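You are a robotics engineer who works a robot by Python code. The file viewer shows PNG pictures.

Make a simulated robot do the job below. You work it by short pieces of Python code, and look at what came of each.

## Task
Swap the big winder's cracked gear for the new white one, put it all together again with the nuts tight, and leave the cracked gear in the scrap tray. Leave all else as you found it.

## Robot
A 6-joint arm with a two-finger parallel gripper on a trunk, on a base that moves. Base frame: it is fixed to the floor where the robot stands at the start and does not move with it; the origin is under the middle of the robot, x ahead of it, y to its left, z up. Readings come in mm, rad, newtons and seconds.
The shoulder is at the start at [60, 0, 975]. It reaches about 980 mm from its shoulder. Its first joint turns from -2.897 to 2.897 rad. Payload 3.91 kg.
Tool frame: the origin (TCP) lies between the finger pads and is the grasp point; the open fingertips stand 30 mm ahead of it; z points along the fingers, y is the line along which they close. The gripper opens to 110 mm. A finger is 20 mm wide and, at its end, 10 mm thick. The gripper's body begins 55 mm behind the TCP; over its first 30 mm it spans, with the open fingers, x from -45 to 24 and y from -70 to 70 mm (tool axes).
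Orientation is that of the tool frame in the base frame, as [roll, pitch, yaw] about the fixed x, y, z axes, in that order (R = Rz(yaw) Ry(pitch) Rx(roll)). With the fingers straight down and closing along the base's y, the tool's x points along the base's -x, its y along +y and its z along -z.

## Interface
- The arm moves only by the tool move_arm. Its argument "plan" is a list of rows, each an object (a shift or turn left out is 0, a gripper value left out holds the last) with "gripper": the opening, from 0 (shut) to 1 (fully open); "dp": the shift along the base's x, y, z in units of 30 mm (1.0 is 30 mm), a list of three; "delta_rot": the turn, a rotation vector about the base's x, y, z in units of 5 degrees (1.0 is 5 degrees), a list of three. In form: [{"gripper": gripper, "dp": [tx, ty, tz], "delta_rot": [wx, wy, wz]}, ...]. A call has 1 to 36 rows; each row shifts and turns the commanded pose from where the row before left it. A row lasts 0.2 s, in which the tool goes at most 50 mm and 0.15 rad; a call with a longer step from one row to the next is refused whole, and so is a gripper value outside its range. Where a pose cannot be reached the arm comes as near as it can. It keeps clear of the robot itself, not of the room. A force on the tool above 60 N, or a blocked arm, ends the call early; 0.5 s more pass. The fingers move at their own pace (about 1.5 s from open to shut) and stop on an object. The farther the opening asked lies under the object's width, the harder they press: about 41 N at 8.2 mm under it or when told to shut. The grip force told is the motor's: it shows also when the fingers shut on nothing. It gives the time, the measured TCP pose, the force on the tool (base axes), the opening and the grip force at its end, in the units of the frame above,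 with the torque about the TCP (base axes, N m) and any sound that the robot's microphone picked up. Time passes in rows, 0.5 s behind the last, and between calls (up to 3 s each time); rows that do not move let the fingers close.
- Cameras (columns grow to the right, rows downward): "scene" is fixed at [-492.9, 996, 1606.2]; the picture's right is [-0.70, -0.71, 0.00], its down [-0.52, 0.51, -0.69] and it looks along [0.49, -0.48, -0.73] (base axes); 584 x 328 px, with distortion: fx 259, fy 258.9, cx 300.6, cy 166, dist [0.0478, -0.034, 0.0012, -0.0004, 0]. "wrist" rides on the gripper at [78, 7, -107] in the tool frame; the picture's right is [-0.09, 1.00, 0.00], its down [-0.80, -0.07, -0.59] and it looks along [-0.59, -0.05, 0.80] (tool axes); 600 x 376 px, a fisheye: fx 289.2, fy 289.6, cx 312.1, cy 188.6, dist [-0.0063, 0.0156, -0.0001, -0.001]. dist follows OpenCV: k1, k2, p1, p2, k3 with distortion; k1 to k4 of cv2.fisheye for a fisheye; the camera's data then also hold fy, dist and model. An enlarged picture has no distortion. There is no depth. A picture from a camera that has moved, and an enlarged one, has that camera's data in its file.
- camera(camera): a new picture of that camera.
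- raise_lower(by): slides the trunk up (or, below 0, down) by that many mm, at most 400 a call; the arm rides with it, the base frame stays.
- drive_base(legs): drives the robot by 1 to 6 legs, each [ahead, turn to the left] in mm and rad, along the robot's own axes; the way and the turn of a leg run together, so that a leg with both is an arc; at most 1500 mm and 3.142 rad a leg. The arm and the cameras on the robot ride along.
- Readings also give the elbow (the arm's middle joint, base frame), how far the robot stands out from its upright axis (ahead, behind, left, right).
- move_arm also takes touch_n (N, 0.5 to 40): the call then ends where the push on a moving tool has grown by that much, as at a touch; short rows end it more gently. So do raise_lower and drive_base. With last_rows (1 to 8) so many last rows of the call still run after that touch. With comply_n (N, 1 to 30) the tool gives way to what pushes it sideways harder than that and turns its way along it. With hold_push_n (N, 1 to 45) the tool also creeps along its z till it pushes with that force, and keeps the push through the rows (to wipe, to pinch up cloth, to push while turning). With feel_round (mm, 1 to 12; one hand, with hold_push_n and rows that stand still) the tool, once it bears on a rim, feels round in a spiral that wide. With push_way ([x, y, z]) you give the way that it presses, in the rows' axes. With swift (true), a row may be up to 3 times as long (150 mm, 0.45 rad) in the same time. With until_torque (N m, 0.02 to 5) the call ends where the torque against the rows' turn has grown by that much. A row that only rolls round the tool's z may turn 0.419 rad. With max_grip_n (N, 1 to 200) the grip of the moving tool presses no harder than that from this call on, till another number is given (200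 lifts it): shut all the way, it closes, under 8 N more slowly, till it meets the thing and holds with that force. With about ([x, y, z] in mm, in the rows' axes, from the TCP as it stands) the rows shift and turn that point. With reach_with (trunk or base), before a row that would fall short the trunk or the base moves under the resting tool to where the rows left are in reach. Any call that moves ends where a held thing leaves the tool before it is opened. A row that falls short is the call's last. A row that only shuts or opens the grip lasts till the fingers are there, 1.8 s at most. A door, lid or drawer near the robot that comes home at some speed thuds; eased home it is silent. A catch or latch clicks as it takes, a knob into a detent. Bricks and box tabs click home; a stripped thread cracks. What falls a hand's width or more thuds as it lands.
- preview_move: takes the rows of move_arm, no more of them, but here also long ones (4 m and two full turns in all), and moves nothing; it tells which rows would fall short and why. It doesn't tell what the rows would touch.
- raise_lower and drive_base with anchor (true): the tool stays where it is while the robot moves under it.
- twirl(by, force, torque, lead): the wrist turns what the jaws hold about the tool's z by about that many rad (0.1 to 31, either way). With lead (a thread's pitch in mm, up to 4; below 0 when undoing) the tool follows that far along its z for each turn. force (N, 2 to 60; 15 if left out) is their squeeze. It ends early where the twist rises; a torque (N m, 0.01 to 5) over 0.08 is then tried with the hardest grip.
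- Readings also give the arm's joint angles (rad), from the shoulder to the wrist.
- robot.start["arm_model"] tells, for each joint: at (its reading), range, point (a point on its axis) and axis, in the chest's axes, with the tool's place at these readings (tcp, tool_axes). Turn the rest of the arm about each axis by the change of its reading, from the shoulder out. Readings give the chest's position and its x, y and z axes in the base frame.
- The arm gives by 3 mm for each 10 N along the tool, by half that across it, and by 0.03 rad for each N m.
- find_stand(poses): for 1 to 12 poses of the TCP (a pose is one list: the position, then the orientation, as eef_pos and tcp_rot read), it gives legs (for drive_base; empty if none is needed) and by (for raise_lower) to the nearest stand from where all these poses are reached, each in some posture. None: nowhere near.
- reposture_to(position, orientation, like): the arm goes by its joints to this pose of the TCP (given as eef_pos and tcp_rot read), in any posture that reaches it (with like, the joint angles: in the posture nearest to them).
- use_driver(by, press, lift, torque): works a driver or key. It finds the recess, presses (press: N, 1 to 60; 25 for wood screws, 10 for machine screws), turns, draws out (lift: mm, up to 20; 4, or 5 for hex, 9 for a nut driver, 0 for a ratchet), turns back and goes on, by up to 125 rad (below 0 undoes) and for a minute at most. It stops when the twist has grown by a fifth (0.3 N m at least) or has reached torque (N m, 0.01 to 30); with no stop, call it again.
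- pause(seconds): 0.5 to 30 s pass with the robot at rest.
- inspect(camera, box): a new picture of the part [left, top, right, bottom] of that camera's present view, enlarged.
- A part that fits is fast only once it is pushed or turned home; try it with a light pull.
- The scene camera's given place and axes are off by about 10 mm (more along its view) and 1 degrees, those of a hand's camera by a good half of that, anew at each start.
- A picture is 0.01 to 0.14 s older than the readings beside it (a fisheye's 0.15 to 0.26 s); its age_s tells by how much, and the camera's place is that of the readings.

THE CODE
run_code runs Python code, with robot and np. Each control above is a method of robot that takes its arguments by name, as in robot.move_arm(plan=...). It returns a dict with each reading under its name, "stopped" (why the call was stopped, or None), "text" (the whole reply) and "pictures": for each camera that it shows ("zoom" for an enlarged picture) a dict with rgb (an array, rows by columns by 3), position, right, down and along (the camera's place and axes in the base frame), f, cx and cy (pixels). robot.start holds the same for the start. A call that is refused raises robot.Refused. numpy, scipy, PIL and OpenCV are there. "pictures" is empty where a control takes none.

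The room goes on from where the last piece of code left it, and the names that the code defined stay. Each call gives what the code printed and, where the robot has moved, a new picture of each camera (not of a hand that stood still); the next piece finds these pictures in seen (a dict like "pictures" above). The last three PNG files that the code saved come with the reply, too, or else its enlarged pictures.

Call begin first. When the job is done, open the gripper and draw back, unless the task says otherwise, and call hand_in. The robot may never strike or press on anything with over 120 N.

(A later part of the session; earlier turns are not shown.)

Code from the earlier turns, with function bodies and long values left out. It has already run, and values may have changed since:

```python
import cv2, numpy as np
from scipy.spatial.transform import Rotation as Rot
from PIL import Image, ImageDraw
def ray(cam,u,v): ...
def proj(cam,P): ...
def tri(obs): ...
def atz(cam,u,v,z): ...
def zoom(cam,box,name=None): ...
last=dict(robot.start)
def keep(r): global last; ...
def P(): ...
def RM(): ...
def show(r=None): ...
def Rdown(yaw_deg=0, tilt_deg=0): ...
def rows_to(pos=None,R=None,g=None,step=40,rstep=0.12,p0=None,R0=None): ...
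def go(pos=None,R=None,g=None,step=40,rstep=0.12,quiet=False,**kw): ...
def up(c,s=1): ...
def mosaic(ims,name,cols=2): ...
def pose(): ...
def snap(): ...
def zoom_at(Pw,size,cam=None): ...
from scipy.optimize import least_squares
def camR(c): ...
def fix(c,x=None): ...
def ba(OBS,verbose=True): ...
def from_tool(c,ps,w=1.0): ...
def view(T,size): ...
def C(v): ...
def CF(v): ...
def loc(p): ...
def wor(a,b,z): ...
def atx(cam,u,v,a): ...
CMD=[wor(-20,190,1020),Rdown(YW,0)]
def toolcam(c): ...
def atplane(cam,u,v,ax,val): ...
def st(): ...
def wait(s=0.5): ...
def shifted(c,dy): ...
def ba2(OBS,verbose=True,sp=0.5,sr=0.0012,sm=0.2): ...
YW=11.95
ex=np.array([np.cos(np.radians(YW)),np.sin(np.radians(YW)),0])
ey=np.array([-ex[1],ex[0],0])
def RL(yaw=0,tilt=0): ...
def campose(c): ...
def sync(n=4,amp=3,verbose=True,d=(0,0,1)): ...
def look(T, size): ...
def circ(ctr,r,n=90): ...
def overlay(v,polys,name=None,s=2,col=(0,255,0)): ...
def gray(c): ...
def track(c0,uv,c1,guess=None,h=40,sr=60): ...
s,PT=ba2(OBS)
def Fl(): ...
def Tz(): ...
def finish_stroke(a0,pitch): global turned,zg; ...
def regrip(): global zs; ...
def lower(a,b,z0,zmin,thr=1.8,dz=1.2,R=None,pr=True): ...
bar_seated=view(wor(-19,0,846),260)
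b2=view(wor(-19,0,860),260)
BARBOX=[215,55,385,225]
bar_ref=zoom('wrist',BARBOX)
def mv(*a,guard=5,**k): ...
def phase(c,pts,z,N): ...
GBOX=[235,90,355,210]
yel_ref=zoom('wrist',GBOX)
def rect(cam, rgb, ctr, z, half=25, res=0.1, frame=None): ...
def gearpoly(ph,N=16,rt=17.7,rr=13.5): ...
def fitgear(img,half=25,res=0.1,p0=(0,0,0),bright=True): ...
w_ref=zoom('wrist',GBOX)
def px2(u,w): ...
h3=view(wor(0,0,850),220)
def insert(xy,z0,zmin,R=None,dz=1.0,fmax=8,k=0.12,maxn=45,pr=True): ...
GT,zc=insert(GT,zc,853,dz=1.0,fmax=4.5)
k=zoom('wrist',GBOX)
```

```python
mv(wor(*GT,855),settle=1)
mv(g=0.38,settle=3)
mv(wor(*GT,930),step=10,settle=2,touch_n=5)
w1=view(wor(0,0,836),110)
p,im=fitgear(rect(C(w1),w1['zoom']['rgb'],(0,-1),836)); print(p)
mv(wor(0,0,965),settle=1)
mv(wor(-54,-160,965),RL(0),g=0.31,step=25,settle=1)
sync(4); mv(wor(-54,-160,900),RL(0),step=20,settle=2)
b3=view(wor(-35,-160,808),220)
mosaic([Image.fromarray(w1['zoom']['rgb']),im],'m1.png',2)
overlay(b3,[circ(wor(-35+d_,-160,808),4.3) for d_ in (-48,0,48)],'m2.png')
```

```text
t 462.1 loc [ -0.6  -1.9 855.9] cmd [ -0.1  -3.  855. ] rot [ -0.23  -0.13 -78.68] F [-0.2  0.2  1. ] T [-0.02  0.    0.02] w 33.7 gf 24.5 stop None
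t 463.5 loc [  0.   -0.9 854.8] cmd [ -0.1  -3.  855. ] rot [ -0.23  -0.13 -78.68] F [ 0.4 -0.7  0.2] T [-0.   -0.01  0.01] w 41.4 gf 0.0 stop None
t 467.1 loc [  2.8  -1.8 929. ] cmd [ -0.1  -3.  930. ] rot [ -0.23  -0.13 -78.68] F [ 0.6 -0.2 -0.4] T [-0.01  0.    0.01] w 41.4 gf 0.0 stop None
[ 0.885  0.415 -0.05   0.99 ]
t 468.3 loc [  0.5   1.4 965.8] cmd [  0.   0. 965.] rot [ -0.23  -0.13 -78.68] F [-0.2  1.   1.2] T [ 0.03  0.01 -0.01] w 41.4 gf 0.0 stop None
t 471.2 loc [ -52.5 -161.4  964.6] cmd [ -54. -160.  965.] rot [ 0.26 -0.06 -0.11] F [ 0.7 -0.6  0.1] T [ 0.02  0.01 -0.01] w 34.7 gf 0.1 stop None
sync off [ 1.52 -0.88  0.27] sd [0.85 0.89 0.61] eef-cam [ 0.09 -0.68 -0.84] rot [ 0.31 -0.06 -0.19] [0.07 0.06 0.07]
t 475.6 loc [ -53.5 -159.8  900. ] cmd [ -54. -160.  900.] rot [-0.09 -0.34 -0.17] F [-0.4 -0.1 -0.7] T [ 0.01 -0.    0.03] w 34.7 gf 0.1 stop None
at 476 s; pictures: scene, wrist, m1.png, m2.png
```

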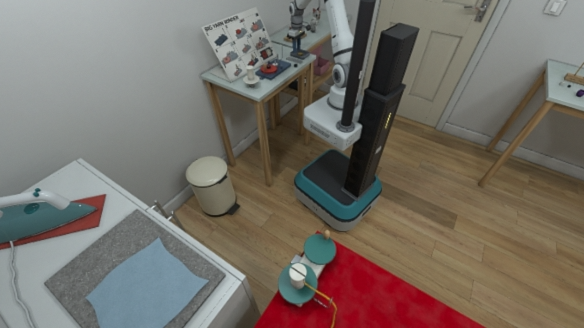

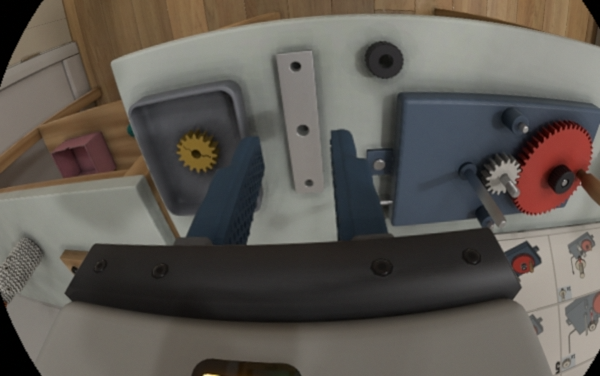

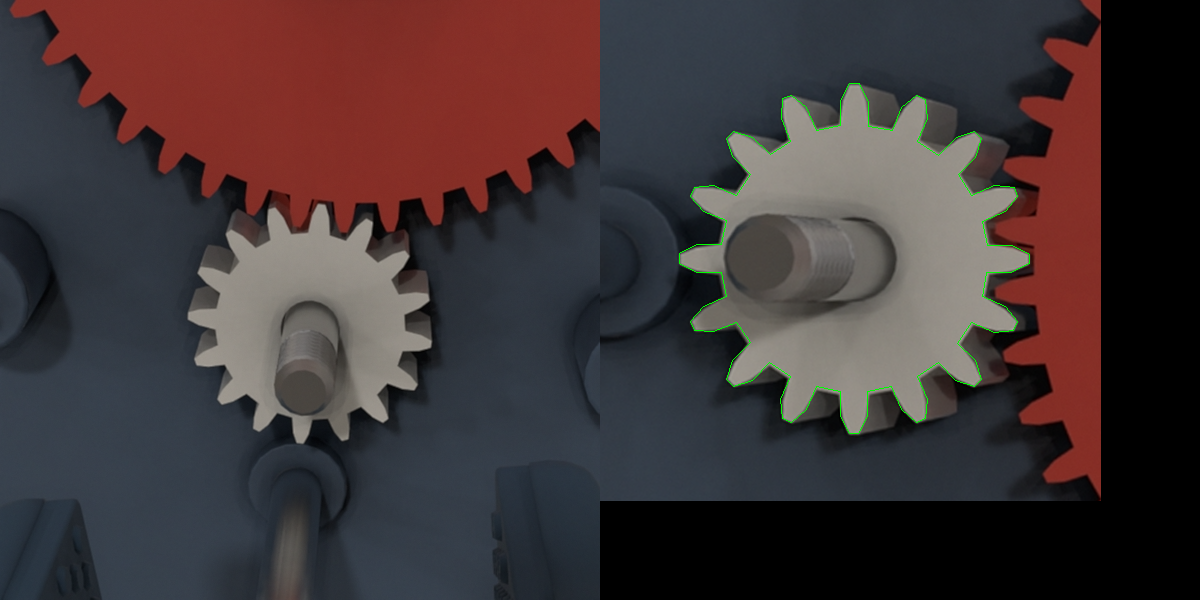

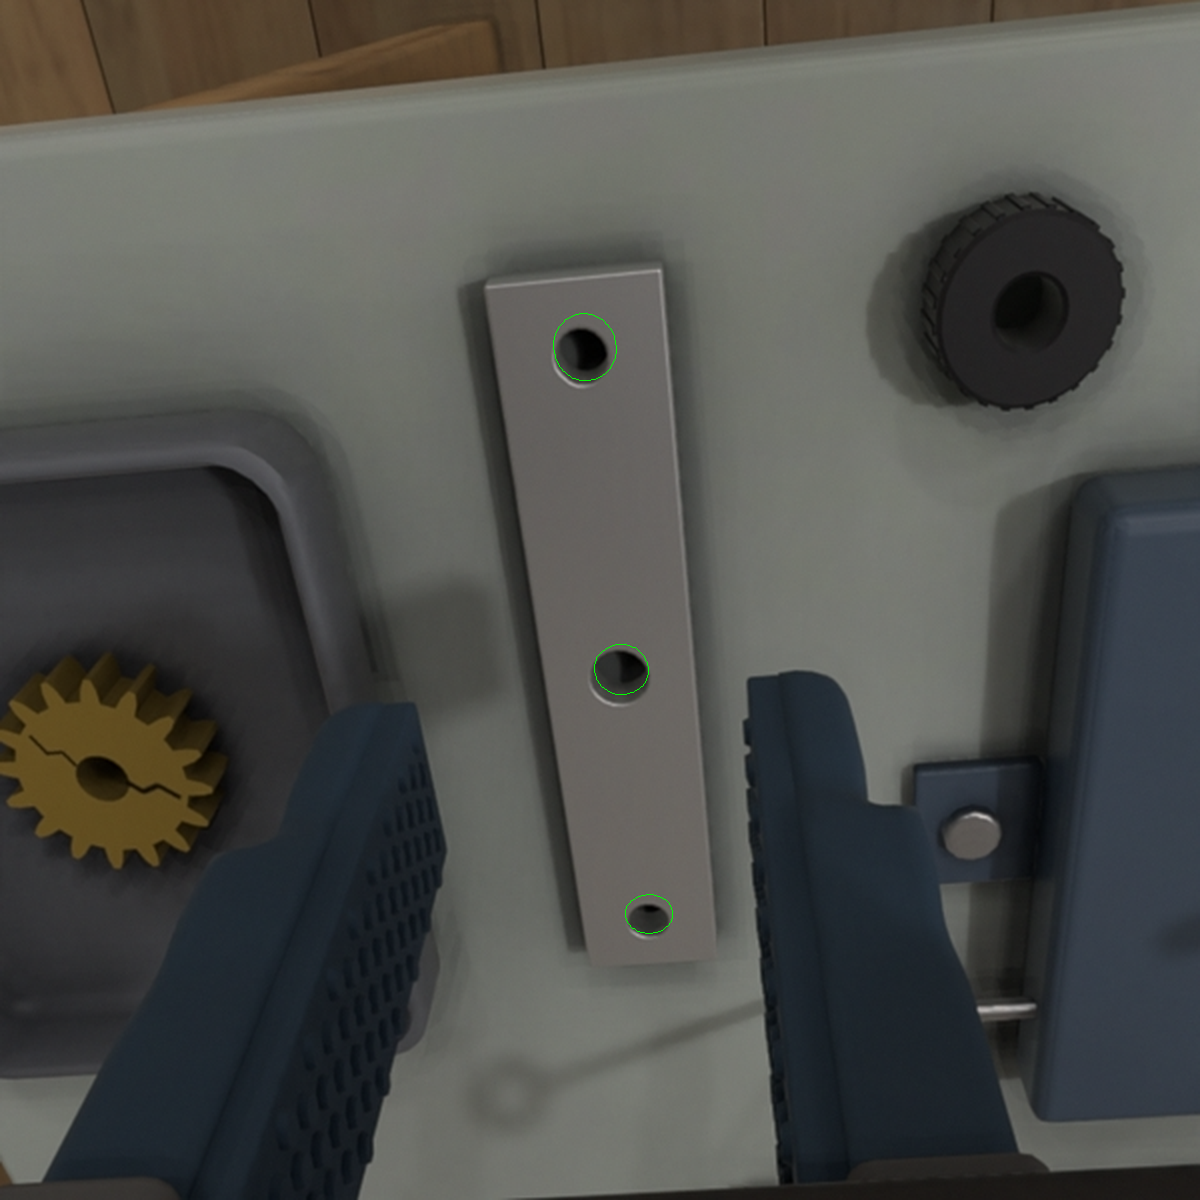

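```python
mv(wor(-53,-160.3,845),step=12,settle=2,touch_n=5)
mv(wor(-53,-160.3,831),step=4,settle=2,touch_n=4)
mv(g=0,settle=3,max_grip_n=200); wait()
bar_g_pose=pose()
mv(wor(-53,-160.3,870),step=8,settle=2)
bar_now=zoom('wrist',BARBOX)
for uv in [(269,186),(307,468)]:
    print(atplane(toolcam(bar_ref),*uv,2,22.1))
mosaic([Image.fromarray(x['rgb']) for x in (bar_ref,bar_now)],'m1.png',2)
```

```text
t 478.8 loc [ -52.8 -159.4  846.8] cmd [ -53.  -160.3  845. ] rot [-0.09 -0.23 -0.23] F [-0.7  0.4 -0.7] T [-0.02  0.   -0.04] w 34.7 gf 0.1 stop None
t 480.2 loc [ -52.9 -160.1  831.7] cmd [ -53.  -160.3  831. ] rot [-0.09 -0.34 -0.29] F [-0.1  0.4  0.2] T [-0.01 -0.01 -0.01] w 34.7 gf 0.1 stop None
t 481.6 loc [ -52.7 -160.2  831.4] cmd [ -53.  -160.3  831. ] rot [-0.15 -0.17  0.17] F [-0.9 -0.8  0.3] T [ 0.    0.01 -0.01] w 22.8 gf 41.5 stop None
t 482.1 loc [ -52.7 -160.2  831.4] cmd [ -53.  -160.3  831. ] rot [-0.15 -0.17  0.17] F [ 0.2  0.2 -0.7] T [-0.01  0.01  0.  ] w 22.8 gf 40.7 stop None
t 483.6 loc [ -54.3 -159.8  870.1] cmd [ -53.  -160.3  870. ] rot [-0.15 -0.17  0.17] F [-0.4  0.3 -0.4] T [-0.03 -0.01  0.01] w 22.8 gf 41.5 stop None
[28.775 -0.141 22.1  ]
[-18.77   -0.082  22.1  ]
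at 484 s; pictures: scene, wrist, m1.png
```

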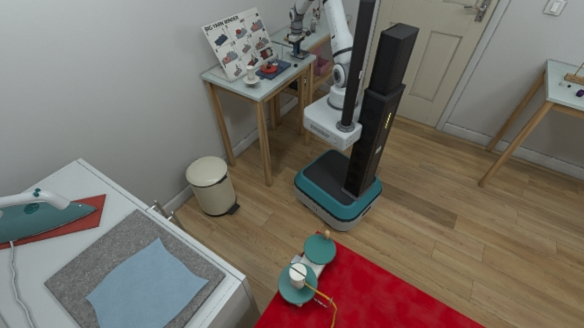

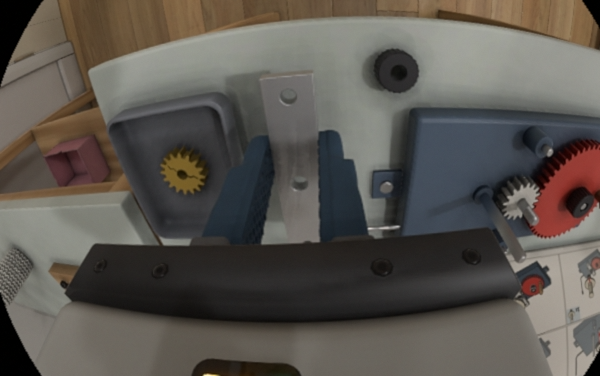

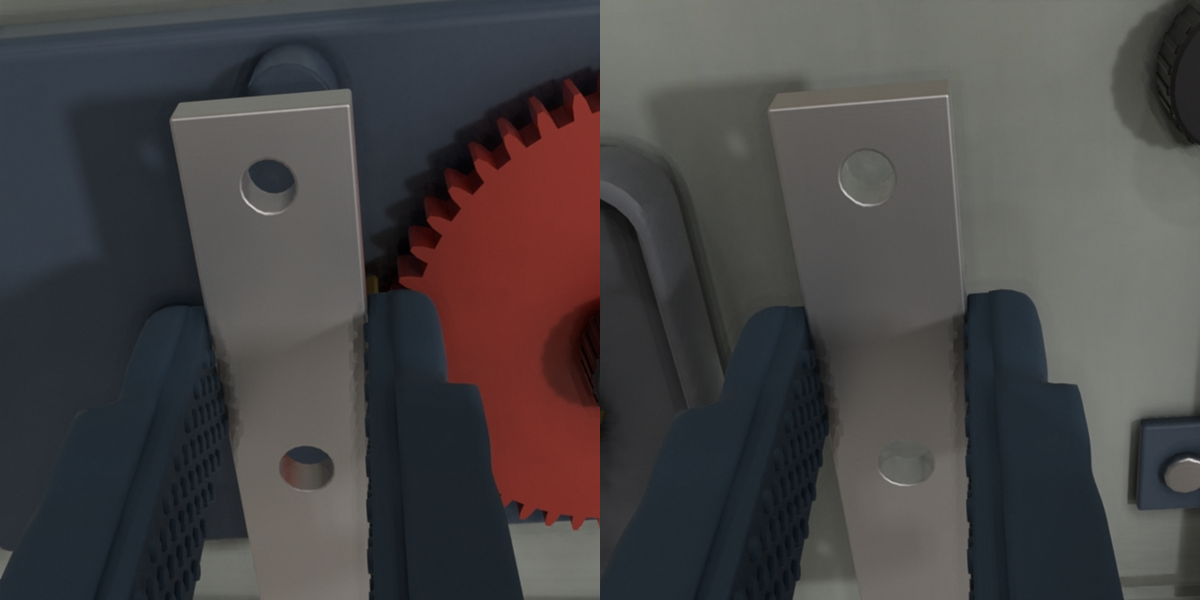

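```python
for z_ in (21,22,23):
    h_=[atplane(toolcam(bar_now),*uv,2,z_) for uv in [(267,177),(306,463)]]; print(z_,h_,np.linalg.norm(h_[0]-h_[1]))
mv(wor(-53,-160.3,965),step=20,settle=1)
mv(wor(-18,-1,965),step=25,settle=1)
sync(4); mv(wor(-18,-1,915),RL(0),step=15,settle=2)
mv(wor(-18,-1,895),step=5,settle=2,touch_n=4)
b4=view(wor(-19,0,860),260)
mosaic([overlay(x,[[PT['A']],circ(wor(-48,0,822),8),[PT['E']],circ(PT['E'],3.5)]) for x in (b2,b4)],'m1.png',2)
```

```text
21 [array([30.368, -0.116, 21.   ]), array([-16.955,  -0.006,  21.   ])] 47.323758466140575
22 [array([30.045, -0.237, 22.   ]), array([-17.665,  -0.125,  22.   ])] 47.71043005717399
23 [array([29.723, -0.357, 23.   ]), array([-18.374,  -0.245,  23.   ])] 48.0971016482074
t 485.0 loc [ -54.5 -159.7  964.7] cmd [ -53.  -160.3  965. ] rot [-0.15 -0.29  0.17] F [-0.   0.3 -0.1] T [ 0.01 -0.    0.02] w 22.8 gf 41.0 stop None
t 486.9 loc [-19.4  -0.2 965.9] cmd [-18.  -1. 965.] rot [-0.15 -0.29  0.17] F [ 0.   0.6 -1.2] T [ 0.05  0.03 -0.01] w 22.8 gf 41.1 stop None
sync off [-0.93  0.87 -0.1 ] sd [0.95 0.57 0.38] eef-cam [ 0.2  -0.55 -0.05] rot [-0.07 -0.24  0.2 ] [0.03 0.05 0.04]
t 491.1 loc [-17.7  -1.8 916.4] cmd [-18.  -1. 915.] rot [-0.15 -0.11 -0.23] F [-0.9  1.  -0.8] T [ 0.02  0.01 -0.02] w 22.8 gf 41.2 stop None
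t 492.7 loc [-17.9  -1.5 895.9] cmd [-18.  -1. 895.] rot [-0.15 -0.11 -0.23] F [ 0.9 -0.2 -0.6] T [-0.01  0.02 -0.03] w 22.8 gf 41.5 stop None
at 493 s; pictures: scene, wrist
```

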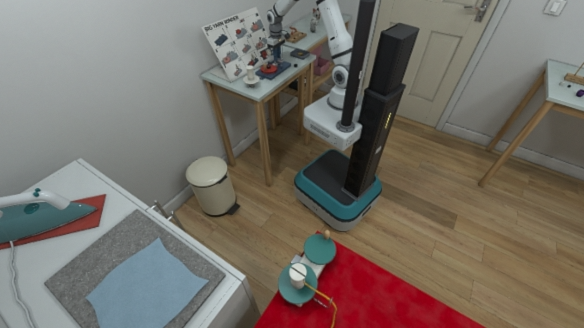

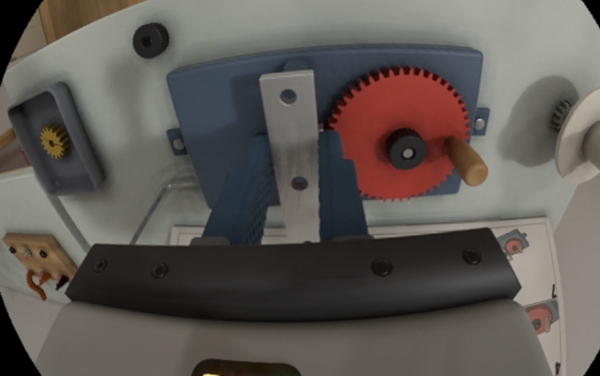

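```python
def relpose(ref,cur,pts,h=18,sr=25,verbose=True):
    # pts: (u,v,z) in ref zoom. Returns the tool pose of cur in the frame in which ref's pose is exact.
    cr=C(ref); cc=C(cur); X=[];U=[]
    for u,w,z in pts:
        Pw=atz(cr,u,w,z); q,m=track(ref['zoom'],(u,w),cur['zoom'],proj(cc,Pw),h,sr)
        if verbose: print((u,w),q.round(1),round(float(m),2),end='; ')
        if m>0.7: X.append(Pw); U.append(q)
    def tp(v): return campose(v['c'])
    p0,R0=tp(cur)
    def cam(x):
        R=Rot.from_rotvec(x[3:]).as_matrix()@R0; return fix(from_tool(cur['zoom'],(p0+x[:3],R),1.0))
    s=least_squares(lambda x:np.r_[np.concatenate([(proj(cam(x),a)-b)/0.3 for a,b in zip(X,U)]),x[:3]/1.5,x[3:]/0.0015],np.zeros(6),x_scale=[1,1,1,.003,.003,.003])
    if verbose: print('\nres',(s.fun[:-6]*0.3).round(1))
    return p0+s.x[:3],Rot.from_rotvec(s.x[3:]).as_matrix()@R0
def ang(R): 
    e=np.degrees(Rot.from_matrix(R@Rdown(YW).T).as_rotvec()); return np.array([e@ex,e@ey,e[2]]).round(2)
pts=[(518.5,356,848),(64,328,806.5),(28,175,821),(292,172,822),(530,185,836),(420,235,836)]
pb,Rb=relpose(b2,b4,pts)
p2,R2=campose(b2['c']); print('ref',loc(p2),ang(R2),'now',loc(pb),ang(Rb))
for nm,(p__,R__),hs in (('ref',(p2,R2),[[28.775,-0.141,22.1],[-18.77,-0.082,22.1]]),('now',(pb,Rb),[[30.17,-0.19,21.6],[-17.38,-0.08,21.6]])):
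    print(nm,[loc(p__+R__@np.array(h_)) for h_ in hs])
mosaic([overlay(x,[[PT['A']],circ(wor(-48,0,822),8),[PT['E']],circ(PT['E'],3.5)],s=1) for x in (b2,b4)],'m1.png',2)
ps,Rs=relpose(b2,bar_seated,pts,verbose=False); print('seated',loc(ps),ang(Rs),[loc(ps+Rs@np.array(h_)) for h_ in [[28.775,-0.141,22.1],[-18.77,-0.082,22.1]]])
```

```text
(518.5, 356) [517.6 349.6] 0.99; (64, 328) [ 63.9 326.2] 0.98; (28, 175) [ 27.2 172.7] 0.99; (292, 172) [290.4 166.8] 0.97; (530, 185) [528.  178.2] 0.99; (420, 235) [418.4 229.5] 0.99; 
res [ 0.1  0.1 -0.1 -0.2  0.1 -0.1 -0.2  0.6  0.1 -0.1  0.  -0.3]
ref [-18.297  -1.411 894.521] [-0.13 -0.14  0.2 ] now [-17.331  -2.005 895.797] [-0.08 -0.14 -0.23]
ref [array([-47.019,  -1.7  , 872.353]), array([  0.526,  -1.477, 872.466])]
now [array([-47.45 ,  -2.105, 874.126]), array([  0.1  ,  -2.184, 874.239])]
seated [-18.963   1.251 865.211] [-1.05 -1.11 -0.64] [array([-47.308,   1.015, 842.562]), array([  0.226,   0.555, 843.486])]
at 493 s; pictures: m1.png
```

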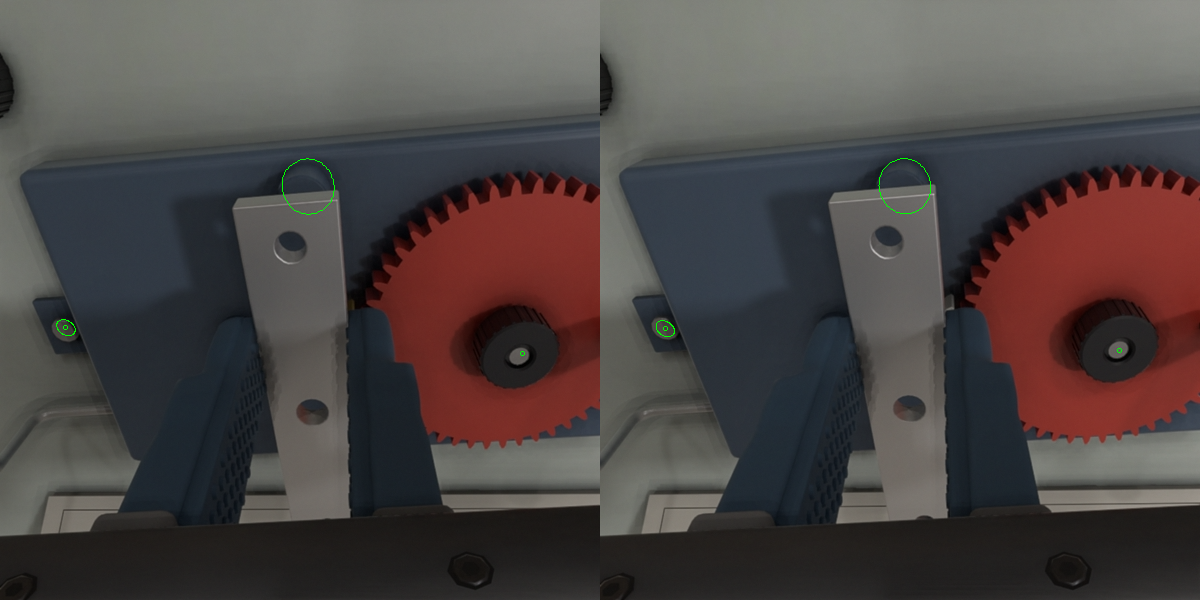

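```python
BT=np.array([-17.7,-0.1])
mv(wor(*BT,890),RL(0.15),settle=2)
BT,zc=insert(BT,890,862,dz=1.3,fmax=4.5)
b5=view(wor(-19,0,846),260); st()
mosaic([Image.fromarray(x['zoom']['rgb']) for x in (bar_seated,b5)],'m1.png',2)
```

```text
t 493.9 loc [-17.4  -0.3 890.1] cmd [-17.7  -0.1 890. ] rot [-0.15 -0.11 -0.23] F [ 0.9 -0.1 -0.2] T [ 0.02  0.02 -0.01] w 22.8 gf 41.1 stop None
888.7 [-17.59  -0.1 ] [-19.1  -0.2 889.2] [-0.3 -0.4 -0.1] [0.0, 0.04, 0.0] 
887.4 [-17.59  -0.1 ] [-17.5  -0.2 887.8] [-0.1 -0.8 -0.5] [0.03, -0.01, 0.02] 
886.1 [-17.59  -0.2 ] [-16.1  -0.7 885.9] [ 0.3 -0.3 -0.9] [-0.02, 0.02, 0.01] 
884.8 [-17.59  -0.2 ] [-16.1  -0.7 885.5] [ 0.8 -0.1  0.4] [0.0, 0.0, -0.03] 
883.5 [-17.5  -0.2] [-15.7  -1.4 884.7] [-0.3 -0.3  0. ] [0.0, 0.03, -0.01] 
882.2 [-17.5  -0.2] [-17.3  -0.5 883. ] [-0.4  1.1 -0.3] [0.04, -0.05, 0.03] 
880.9 [-17.5   -0.06] [-16.8  -1.  881.4] [-1.1 -0.4 -0.7] [-0.02, 0.05, 0.02] 
879.6 [-17.63  -0.06] [-17.   -1.1 879.9] [-0.7 -0.4 -1. ] [-0.02, 0.01, -0.01] 
878.3 [-17.63  -0.06] [-16.4   0.4 878. ] [ 0.1  0.3 -0.8] [-0.01, 0.01, 0.02] 
877.0 [-17.63  -0.06] [-17.6  -0.5 877.4] [ 0.6  0.3 -0.2] [0.01, 0.02, 0.02] 
875.7 [-17.63  -0.06] [-17.6   0.1 874.9] [ 1.2  0.  -1.3] [0.0, 0.02, 0.02] 
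874.4 [-17.48  -0.06] [-17.2  -0.8 874.5] [ 0.4  0.5 -0.3] [-0.01, 0.02, -0.01] 
873.1 [-17.48  -0.06] [-17.    0.  873.6] [-0.2 -0.1 -0.6] [0.04, -0.02, -0.02] 
871.8 [-17.48  -0.06] [-17.3   0.4 872.2] [ 0.1 -0.5 -1.3] [0.0, 0.0, 0.0] 
870.5 [-17.48  -0.06] [-17.1   0.1 870.5] [ 0.6 -0.3 -0.5] [-0.01, 0.0, -0.01] 
869.2 [-17.48  -0.06] [-16.9   0.  870.1] [ 0.8  0.3 -0.6] [0.03, 0.03, 0.02] 
867.9 [-17.48  -0.06] [-18.9  -0.1 868.4] [ 0.6 -0.1 -0.6] [-0.03, -0.02, -0.06] 
866.6 [-17.48  -0.06] [-17.2  -0.3 867. ] [-0.1 -0.7  1.1] [-0.04, -0.03, -0.03] 
865.3 [-17.48  -0.06] [-17.1  -0.4 867. ] [-0.1  1.   1.9] [-0.03, -0.07, 0.03] 
864.0 [-17.48   0.06] [-17.6  -0.6 867. ] [-0.5  0.7  9.4] [0.0, 0.0, -0.04] 
864.0 [-17.48   0.06] [-17.8  -0.6 867. ] [-0.3  2.   8.6] [0.02, 0.02, -0.04] 
864.0 [-17.48   0.3 ] [-17.8  -0.6 867. ] [-1.9  1.   8.7] [0.0, -0.03, -0.04] 
t 514.4 loc [-17.8  -0.7 867. ] cmd [-17.5   0.3 864. ] rot [-0.21 -0.17 -0.23] F [1.7 1.3 5.4] T [-0.04  0.17 -0.01] w 22.8 gf 40.6 stop None
at 514 s; pictures: scene, wrist, m1.png
```

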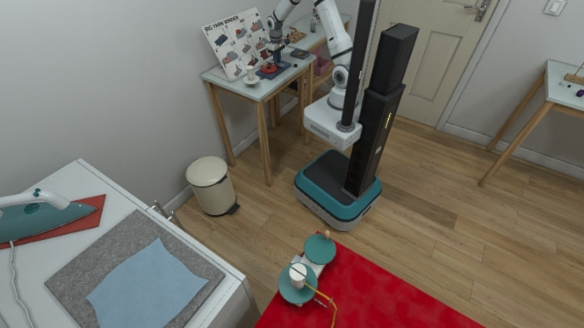

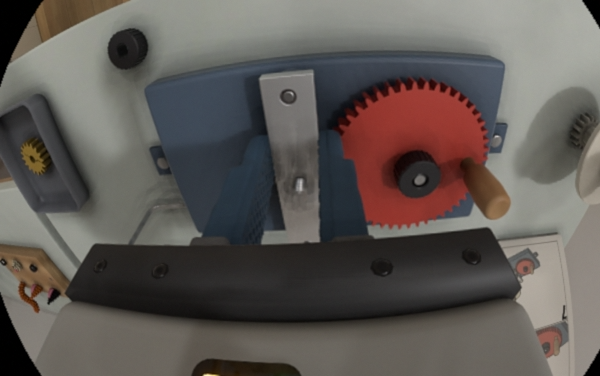

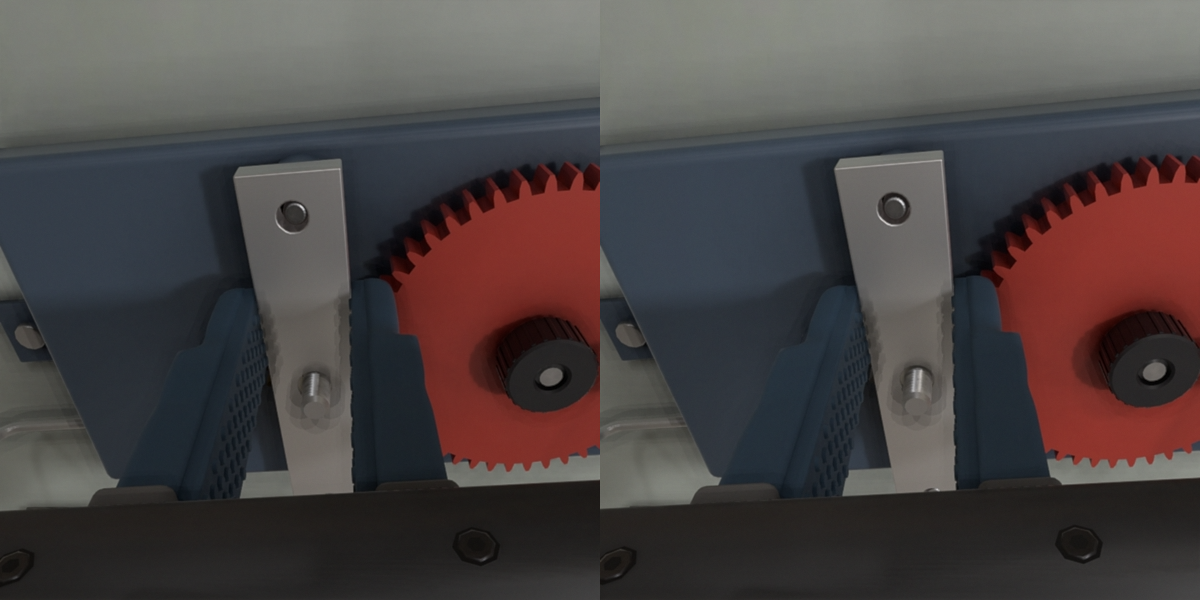

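```python
mv(wor(*BT,866.5),settle=1)
mv(g=0.3,settle=3)
mv(wor(*BT,945),step=10,settle=2,touch_n=5)
b6=view(wor(0,0,846),170)
mv(wor(-84,-100,945),g=0.33,step=25,settle=1)
mv(wor(-84,-100,870),step=15,settle=2)
n3=view(wor(-84,-100,812),90)
overlay(b6,[[PT[k_]] for k_ in 'BCNS'],'m1.png',s=1)
overlay(n3,[circ(wor(-84.5,-100.5,812),12),circ(wor(-84.5,-100.5,812),4.7)],'m2.png',s=1)
```

```text
t 514.9 loc [-17.8  -0.7 867. ] cmd [-17.7   0.4 866.5] rot [-0.21 -0.17 -0.23] F [ 0.1 -0.4  1.2] T [-0.02  0.09  0.01] w 22.8 gf 41.1 stop None
t 516.1 loc [-17.6  -0.8 866.8] cmd [-17.7   0.4 866.5] rot [-0.21 -0.17 -0.23] F [0.  0.  1.1] T [0.   0.02 0.03] w 32.9 gf 0.1 stop None
t 519.8 loc [-17.7  -0.3 945.7] cmd [-17.7   0.4 945. ] rot [-0.21 -0.17 -0.23] F [-0.7  0.4  0.4] T [ 0.03 -0.01  0.01] w 32.9 gf 0.1 stop None
t 521.9 loc [ -85.  -100.7  944. ] cmd [ -84. -100.  945.] rot [-0.03  0.   -0.23] F [ 1.2  0.4 -0.6] T [-0.01 -0.01  0.  ] w 35.9 gf 0.0 stop None
t 523.3 loc [ -84.6 -101.1  868.5] cmd [ -84. -100.  870.] rot [-0.09  0.   -0.4 ] F [ 0.7 -0.5  0.8] T [-0.02  0.01 -0.01] w 35.9 gf 0.0 stop None
at 524 s; pictures: scene, wrist, m1.png, m2.png
```

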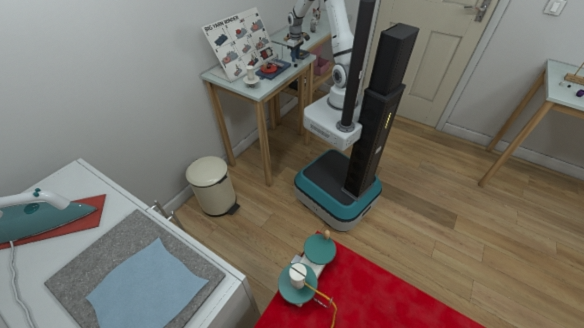

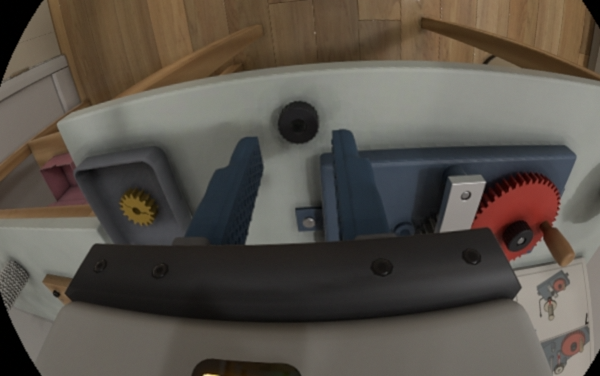

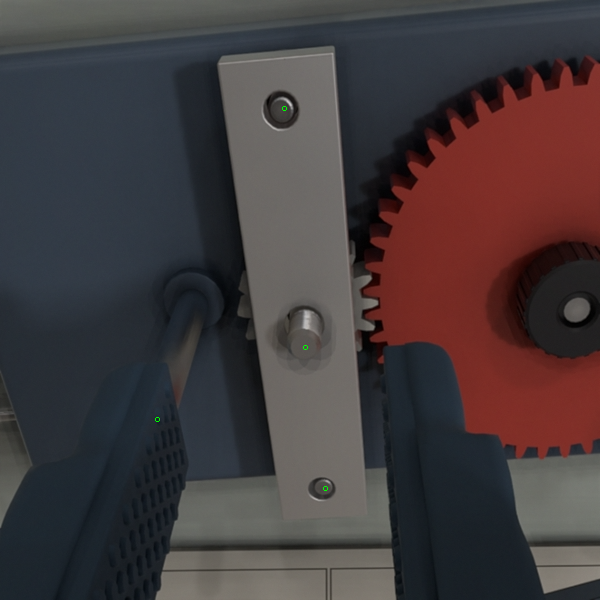

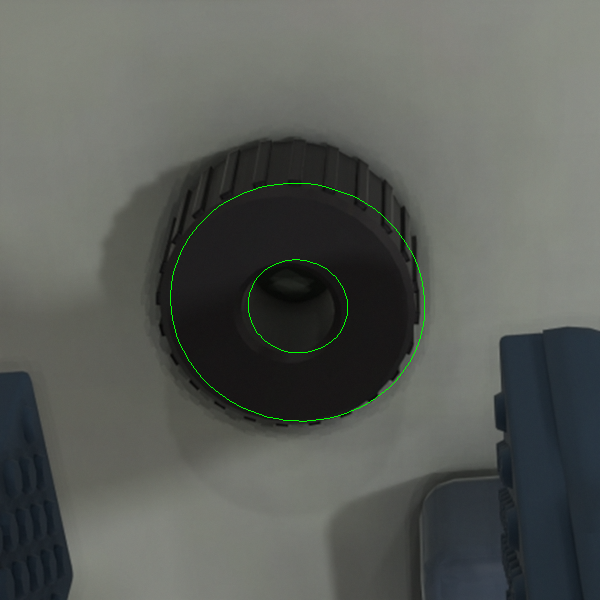

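```python
print(loc(atz(C(n3),289,312,812.5)))
mv(wor(-84.2,-101,845),step=12,settle=2,touch_n=5)
mv(wor(-84.2,-101,832.5),step=4,settle=2,touch_n=4)
mv(g=0,settle=3); wait()
nut_grip_z=P()[2]
mv(wor(-84.2,-101,945),step=15,settle=1)
mv(wor(0,0,945),RL(-42),step=25,settle=1)
sync(4); mv(wor(0,0,925),RL(-42),step=15,settle=2)
NBOX=[255,110,335,190]
nk=zoom('wrist',NBOX)
n4=view(wor(0,0,865),170)
def bright(c,g=2.5): return Image.fromarray((255*(c['rgb']/255.)**(1/g)).astype(np.uint8))
mosaic([bright(nk,1.8),overlay(n4,[[PT[k_]] for k_ in 'ABCNS']+[circ(PT['N'],3)],s=1)],'m1.png',2)
```

```text
[ -84.31  -101.342  812.5  ]
t 525.4 loc [ -83.8 -100.4  845.9] cmd [ -84.2 -101.   845. ] rot [-0.09 -0.11 -0.4 ] F [-1.1  0.3  0.4] T [-0.02 -0.01 -0.05] w 35.9 gf 0.1 stop None
t 526.9 loc [ -85.4 -101.7  833.6] cmd [ -84.2 -101.   832.5] rot [-0.09 -0.11 -0.4 ] F [0.3 0.9 0.6] T [0.   0.02 0.02] w 35.9 gf 0.1 stop None
t 528.3 loc [ -85.2 -101.8  833.2] cmd [ -84.2 -101.   832.5] rot [-0.09 -0.11 -0.4 ] F [-0.2 -0.4 -0.2] T [-0.01 -0.02  0.01] w 22.7 gf 40.5 stop None
t 528.8 loc [ -85.2 -101.8  833.2] cmd [ -84.2 -101.   832.5] rot [-0.09 -0.11 -0.4 ] F [-1.1 -1.  -0.2] T [0.02 0.01 0.03] w 22.7 gf 40.9 stop None
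t 530.8 loc [ -85.  -100.9  947.6] cmd [ -84.2 -101.   945. ] rot [-0.09 -0.11 -0.4 ] F [-0.9  0.5  0.5] T [-0.03 -0.   -0.01] w 22.7 gf 41.2 stop None
t 532.8 loc [ -0.3  -1.  945.3] cmd [  0.   0. 945.] rot [  0.01   0.12 -42.01] F [-0.4 -0.6  0.4] T [-0.   -0.02 -0.02] w 22.7 gf 40.7 stop None
sync off [ 0.65 -0.    0.56] sd [0.64 0.54 0.25] eef-cam [-0.46 -0.61  0.33] rot [0.12 0.13 0.15] [0.03 0.05 0.04]
t 536.6 loc [ -0.2  -0.8 925.2] cmd [  0.   0. 925.] rot [ -0.21  -0.29 -42.41] F [0.1 0.4 0.1] T [-0.03 -0.03  0.  ] w 22.7 gf 41.0 stop None
at 537 s; pictures: scene, wrist, m1.png
```

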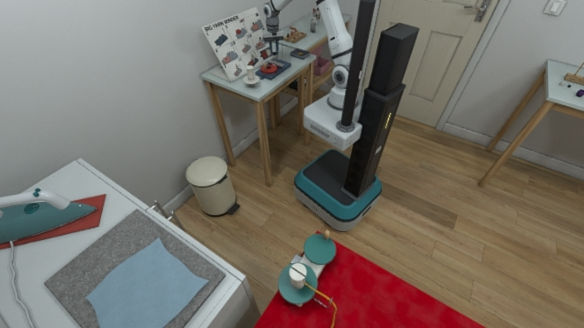

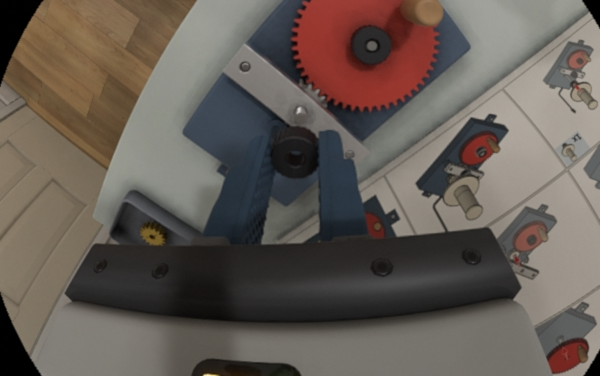

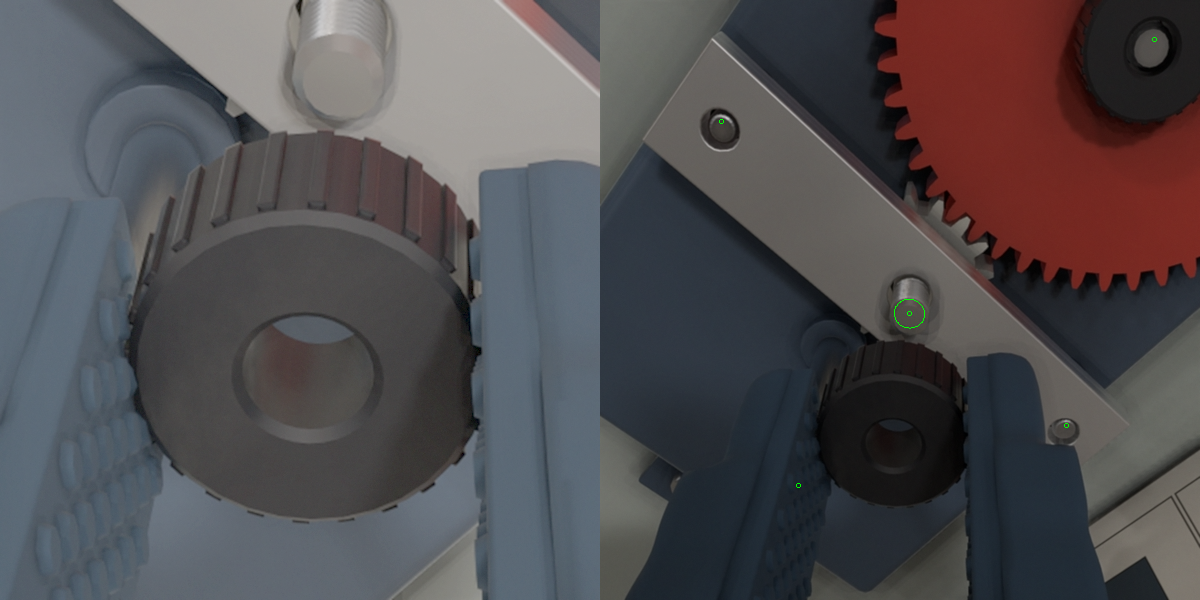

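```python
nb=atplane(toolcam(nk),307.5,377,2,20.7); print('bore in tool',nb)
stud=loc(atz(C(n4),308.5,316.5,856.5)); print('stud',stud, loc(atz(C(n4),120,127,844.4)),loc(atz(C(n4),465.5,431,844.4)))
pm,Rm=campose(n4['c']); print('tcp',loc(pm))
off=Rm@nb; off=np.array([off@ex,off@ey])
NT=stud[:2]-off; print(NT)
mv(wor(*NT,897),step=8,settle=2,touch_n=4)
NT,zc=insert(NT,895,878,dz=1.0,fmax=4)
k=zoom('wrist',NBOX); mosaic([bright(nk,1.8),bright(k,1.8)],'m1.png',2)
```

```text
bore in tool [-1.641 -0.504 20.7  ]
stud [  0.477  -0.86  856.5  ] [-47.552  -1.092 844.4  ] [ 48.793  -1.176 844.4  ]
tcp [  0.06   -0.483 924.711]
[-0.461  0.74 ]
t 538.9 loc [ -1.   -0.2 897.7] cmd [ -0.5   0.7 897. ] rot [ -0.21  -0.29 -42.41] F [-0.3  0.4  0.2] T [-0.01  0.02 -0.02] w 22.7 gf 40.8 stop None
894.0 [-0.46  0.74] [ -0.8   1.4 894.9] [-0.6 -0.2  0.2] [-0.02, 0.0, 0.01] 
893.0 [-0.46  0.74] [ -1.5   0.6 894.5] [ 0.5 -0.5  0. ] [0.01, -0.04, -0.02] 
892.0 [-0.46  0.74] [ -0.1   0.6 891.7] [-0.1 -0.5 -0.8] [0.04, 0.03, 0.0] 
891.0 [-0.46  0.74] [ -0.1   0.5 890.8] [ 0.1  0.2 -0.2] [0.01, 0.02, -0.01] 
890.0 [-0.46  0.74] [ -0.7   0.5 890.3] [-0.5 -0.8 -0.2] [0.01, 0.04, -0.01] 
889.0 [-0.46  0.64] [ -0.5   0.6 888.7] [-0.1 -0.5  0.3] [-0.02, 0.02, -0.04] 
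888.0 [-0.46  0.64] [ -0.7   1.1 886.2] [ 0.1 -0.5 -0.8] [-0.01, 0.01, 0.0] 
887.0 [-0.46  0.64] [ -0.7   1.4 886.3] [ 0.9 -2.1  1.9] [-0.05, -0.05, -0.04] 
886.0 [-0.36  0.39] [ -0.6   1.3 886.1] [ 0.8 -1.4  2.3] [-0.02, -0.04, 0.0] 
885.0 [-0.26  0.22] [ -0.7  -1.  885. ] [ 1.  -0.8  0.2] [0.02, -0.04, -0.01] 
884.0 [-0.13  0.12] [ -1.1  -0.4 884.6] [ 2.2 -0.9  0.1] [-0.01, -0.04, 0.0] 
883.0 [0.13 0.01] [ -0.2  -0.8 882. ] [ 0.3  0.1 -0.4] [0.02, -0.02, -0.01] 
882.0 [0.13 0.01] [ -0.3  -0.3 881.8] [ 0.3  1.4 -0.7] [0.01, 0.04, 0.02] 
881.0 [0.13 0.18] [ -0.3  -0.3 881.8] [-0.2 -1.4  0.2] [-0.01, 0.04, -0.01] 
880.0 [0.13 0.01] [ -0.3  -0.3 881.8] [-0.4  0.3  2.6] [-0.01, 0.02, -0.03] 
879.0 [0.13 0.01] [ -0.3  -0.3 881.8] [-0.9 -0.6  2.4] [0.0, 0.03, -0.02] 
878.0 [0.02 0.01] [ -0.4  -0.3 881.8] [ 1.3 -2.9  6.7] [-0.04, 0.05, 0.03]
at 554 s; pictures: scene, wrist, m1.png
```

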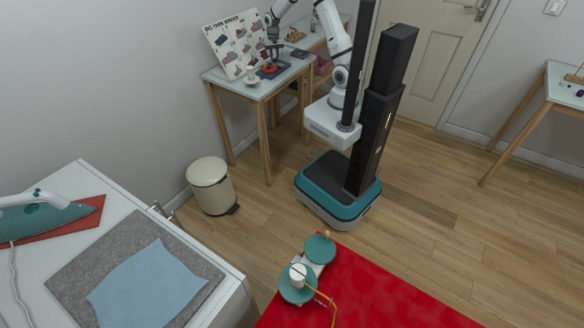

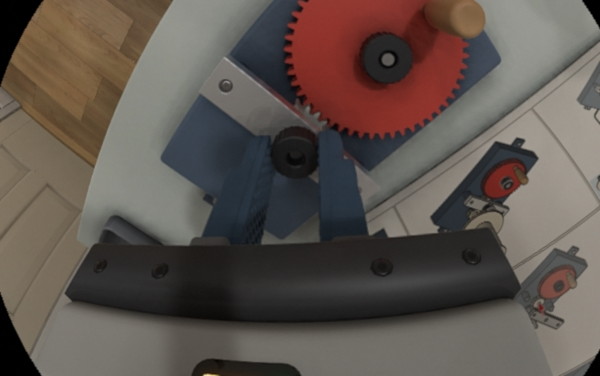

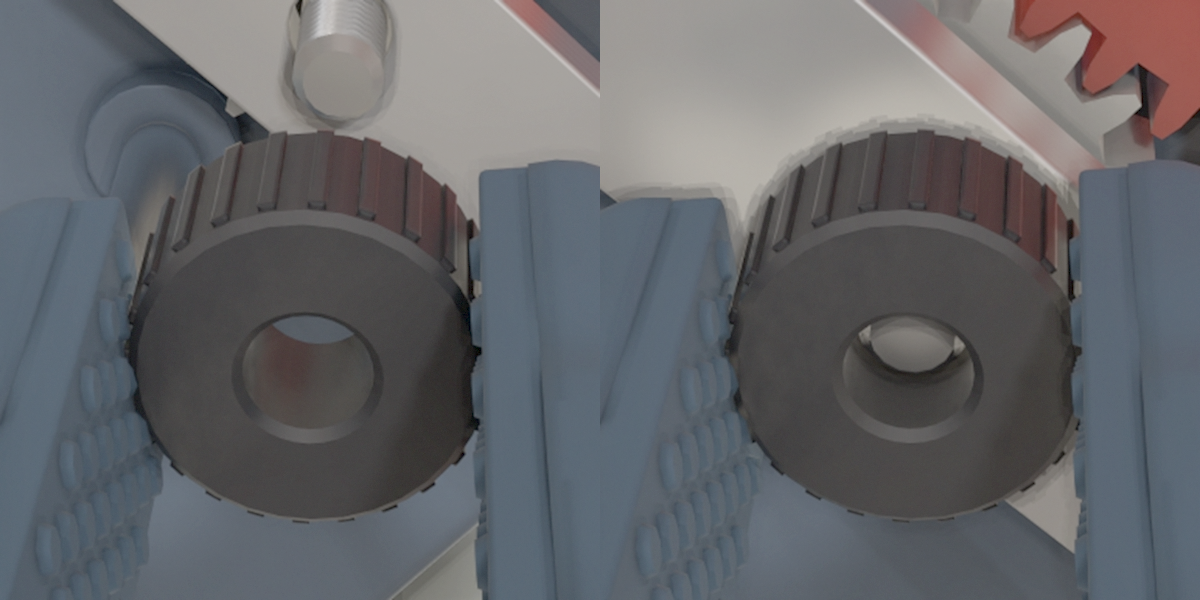

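```python
def loff(R,v): o=R@np.array([v[0],v[1],0]); return np.array([o@ex,o@ey])
SC=NT+[0.1,-0.25]+loff(RL(-42),nb); print('stud in command terms',SC)
zg=879.5; tight=0
for a in (-58,-74,-90,-106,-122,-138):
    zg-=1.25*16/360
    mv(wor(*(SC-loff(RL(a),nb)),zg),RL(a),rstep=0.1,settle=2)
z0=P()[2]; F0=Fl()
mv(CMD[0]+[0,0,5],settle=3); print('rise',P()[2]-z0,Fl()-F0)
```

```text
stud in command terms [ 0.999 -1.711]
t 555.2 loc [ -0.5  -0.4 881.8] cmd [  0.6  -0.1 879.4] rot [ -0.23  -0.21 -58.28] F [-1.1 -0.6  4.6] T [-0.01  0.03  0.03] w 22.7 gf 41.1 stop None
t 556.3 loc [ -0.5  -0.4 881.7] cmd [  1.    0.  879.4] rot [ -0.48  -0.17 -74.15] F [-3.1 -1.4  5. ] T [-0.01  0.03  0.04] w 22.7 gf 41.1 stop None
t 557.4 loc [ -0.5  -0.4 881.7] cmd [  1.5  -0.1 879.3] rot [ -0.52  -0.11 -90.19] F [-2.  -2.2  2.7] T [ 0.04 -0.02  0.03] w 22.7 gf 41.0 stop None
t 558.5 loc [ -0.5  -0.4 881.6] cmd [  1.9  -0.3 879.3] rot [  -0.38   -0.15 -106.12] F [-4.9  0.3  3.9] T [-0.1   0.19  0.04] w 22.7 gf 40.6 stop None
t 559.6 loc [ -0.6  -0.5 881.6] cmd [  2.3  -0.6 879.2] rot [  -0.45   -0.04 -121.99] F [-7.2  1.1  6.1] T [-0.15  0.12  0.01] w 22.7 gf 41.3 stop None
t 560.7 loc [ -0.6  -0.4 881.5] cmd [  2.6  -1.  879.2] rot [  -0.55   -0.01 -138.21] F [-4.5  0.9  2.8] T [0.01 0.05 0.  ] w 22.7 gf 41.1 stop None
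t 561.6 loc [ -0.6  -0.4 881.5] cmd [  2.6  -1.  884.2] rot [  -0.6     0.13 -138.21] F [-2.3 -0.5 -8.3] T [-0.01 -0.05 -0.01] w 22.7 gf 41.5 stop None
rise 0.0 [  2.259  -1.398 -11.1  ]
at 562 s; pictures: scene, wrist
```

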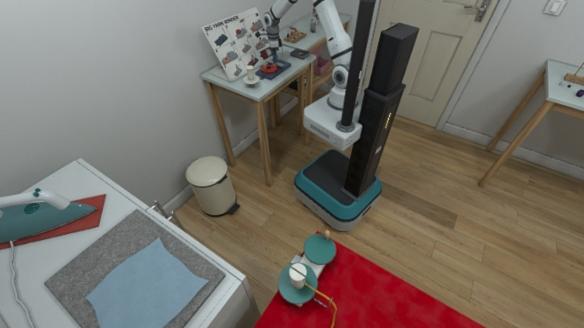

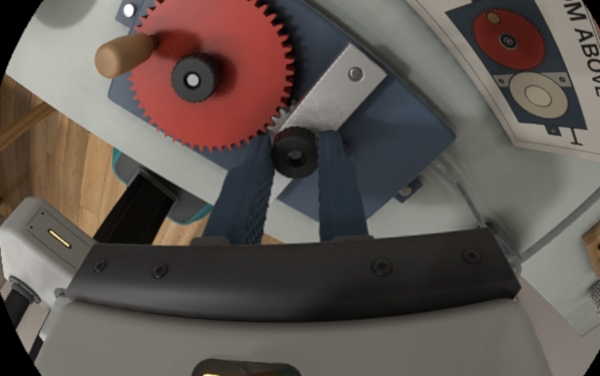

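```python
NC=np.array([0.3,-0.5]); zg=880.8; tight=96
def tregrip(a_start=-42,a_mid=-90):
    mv(wor(*NC,zg),settle=1,quiet=True)
    mv(g=0.29,settle=1,quiet=True)
    mv(None,RL(a_mid),rstep=0.14,settle=1,quiet=True)
    e=(P()+campose(snap())[0])/2-CMD[0]
    CMD[0]=CMD[0]+0.4*e
    mv(wor(*NC,zg),RL(a_start),rstep=0.14,settle=1,quiet=True)
    if np.linalg.norm(Fl())>4: print('force on return',Fl())
    mv(g=0,settle=2,quiet=True)
    return np.array([e@ex,e@ey,e[2]]).round(1)
def yaw_now(): return ang(RM())[2]
for i in range(13):
    e=tregrip(); zs=P()[2]; Fs=Fl()
    zg-=1.25*96/360*0.85
    mv(wor(*NC,zg),RL(-138),rstep=0.07,settle=2,quiet=True,until_torque=0.15)
    tight+=-42-yaw_now()
    print(round(tight),'zg',round(zg,1),zs,P()[2],'e',e,'F',Fs.round(1),Fl().round(1),'Tz',Tz(),'w',last['grip_width'],last['stopped'])
    if last['stopped']: break
k=zoom('wrist',NBOX); bright(k,1.8).save('m1.png')
```

```text
192 zg 880.5 881.3 879.2 e [ 0.5 -0.6  1.1] F [0.4 0.7 0.1] [-5.4  1.2 -0.6] Tz 0.01 w 22.5 None
288 zg 880.2 880.2 880.3 e [ 0.2  0.1 -0.5] F [-0.4 -0.3 -0.4] [-2.5 -2.4  0.5] Tz 0.04 w 22.4 None
385 zg 880.0 881.0 880.7 e [ 0.5 -0.1  1.1] F [-1.9 -1.9 -0.5] [-1.8  2.8  1.2] Tz 0.01 w 22.7 None
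481 zg 879.7 879.4 879.3 e [ 0.5 -0.8 -0.7] F [-1.5 -2.   0.3] [-2.3 -1.2 -0.6] Tz 0.02 w 22.7 None
577 zg 879.4 880.7 880.1 e [ 0.5 -0.1  0.3] F [-0.6 -0.6 -0.4] [-2.7 -1.6 -0.1] Tz 0.02 w 21.8 None
674 zg 879.1 879.7 879.4 e [ 0.2 -0.4  1.4] F [-0.8  2.7 -0.1] [-1.  -0.3  0.5] Tz -0.01 w 22.9 None
770 zg 878.8 879.9 879.6 e [ 0.8  0.1 -0.1] F [-0.8 -2.4  1.1] [-3.  -1.9 -0.1] Tz 0.04 w 23.1 None
866 zg 878.5 879.3 879.0 e [1.1 0.  0.4] F [-0.1  0.4  0.2] [-1.6  0.3  0.2] Tz 0.0 w 22.0 None
962 zg 878.3 879.6 879.3 e [-0.9  0.2  0.7] F [-0.3 -0.4 -0.1] [-0.9  0.3  0.5] Tz -0.04 w 22.8 None
1059 zg 878.0 879.1 878.4 e [0.1 1.1 1.5] F [1.6 1.3 0.7] [-3.1  2.7 -0.8] Tz 0.04 w 22.6 None
1155 zg 877.7 878.9 878.3 e [0.3 0.2 1. ] F [2.5 2.2 0.1] [-1.8  0.2  1.4] Tz -0.04 w 22.3 None
1251 zg 877.4 877.4 877.9 e [ 0.1  0.6 -0.5] F [0.3 1.6 0.2] [-3.9 -1.5 -1. ] Tz -0.01 w 22.8 None
1347 zg 877.1 878.0 878.3 e [ 0.1 -0.5 -0.3] F [1.3 1.4 0.2] [-2.   2.9  1.4] Tz 0.01 w 22.9 None
at 706 s; pictures: scene, wrist, m1.png
```

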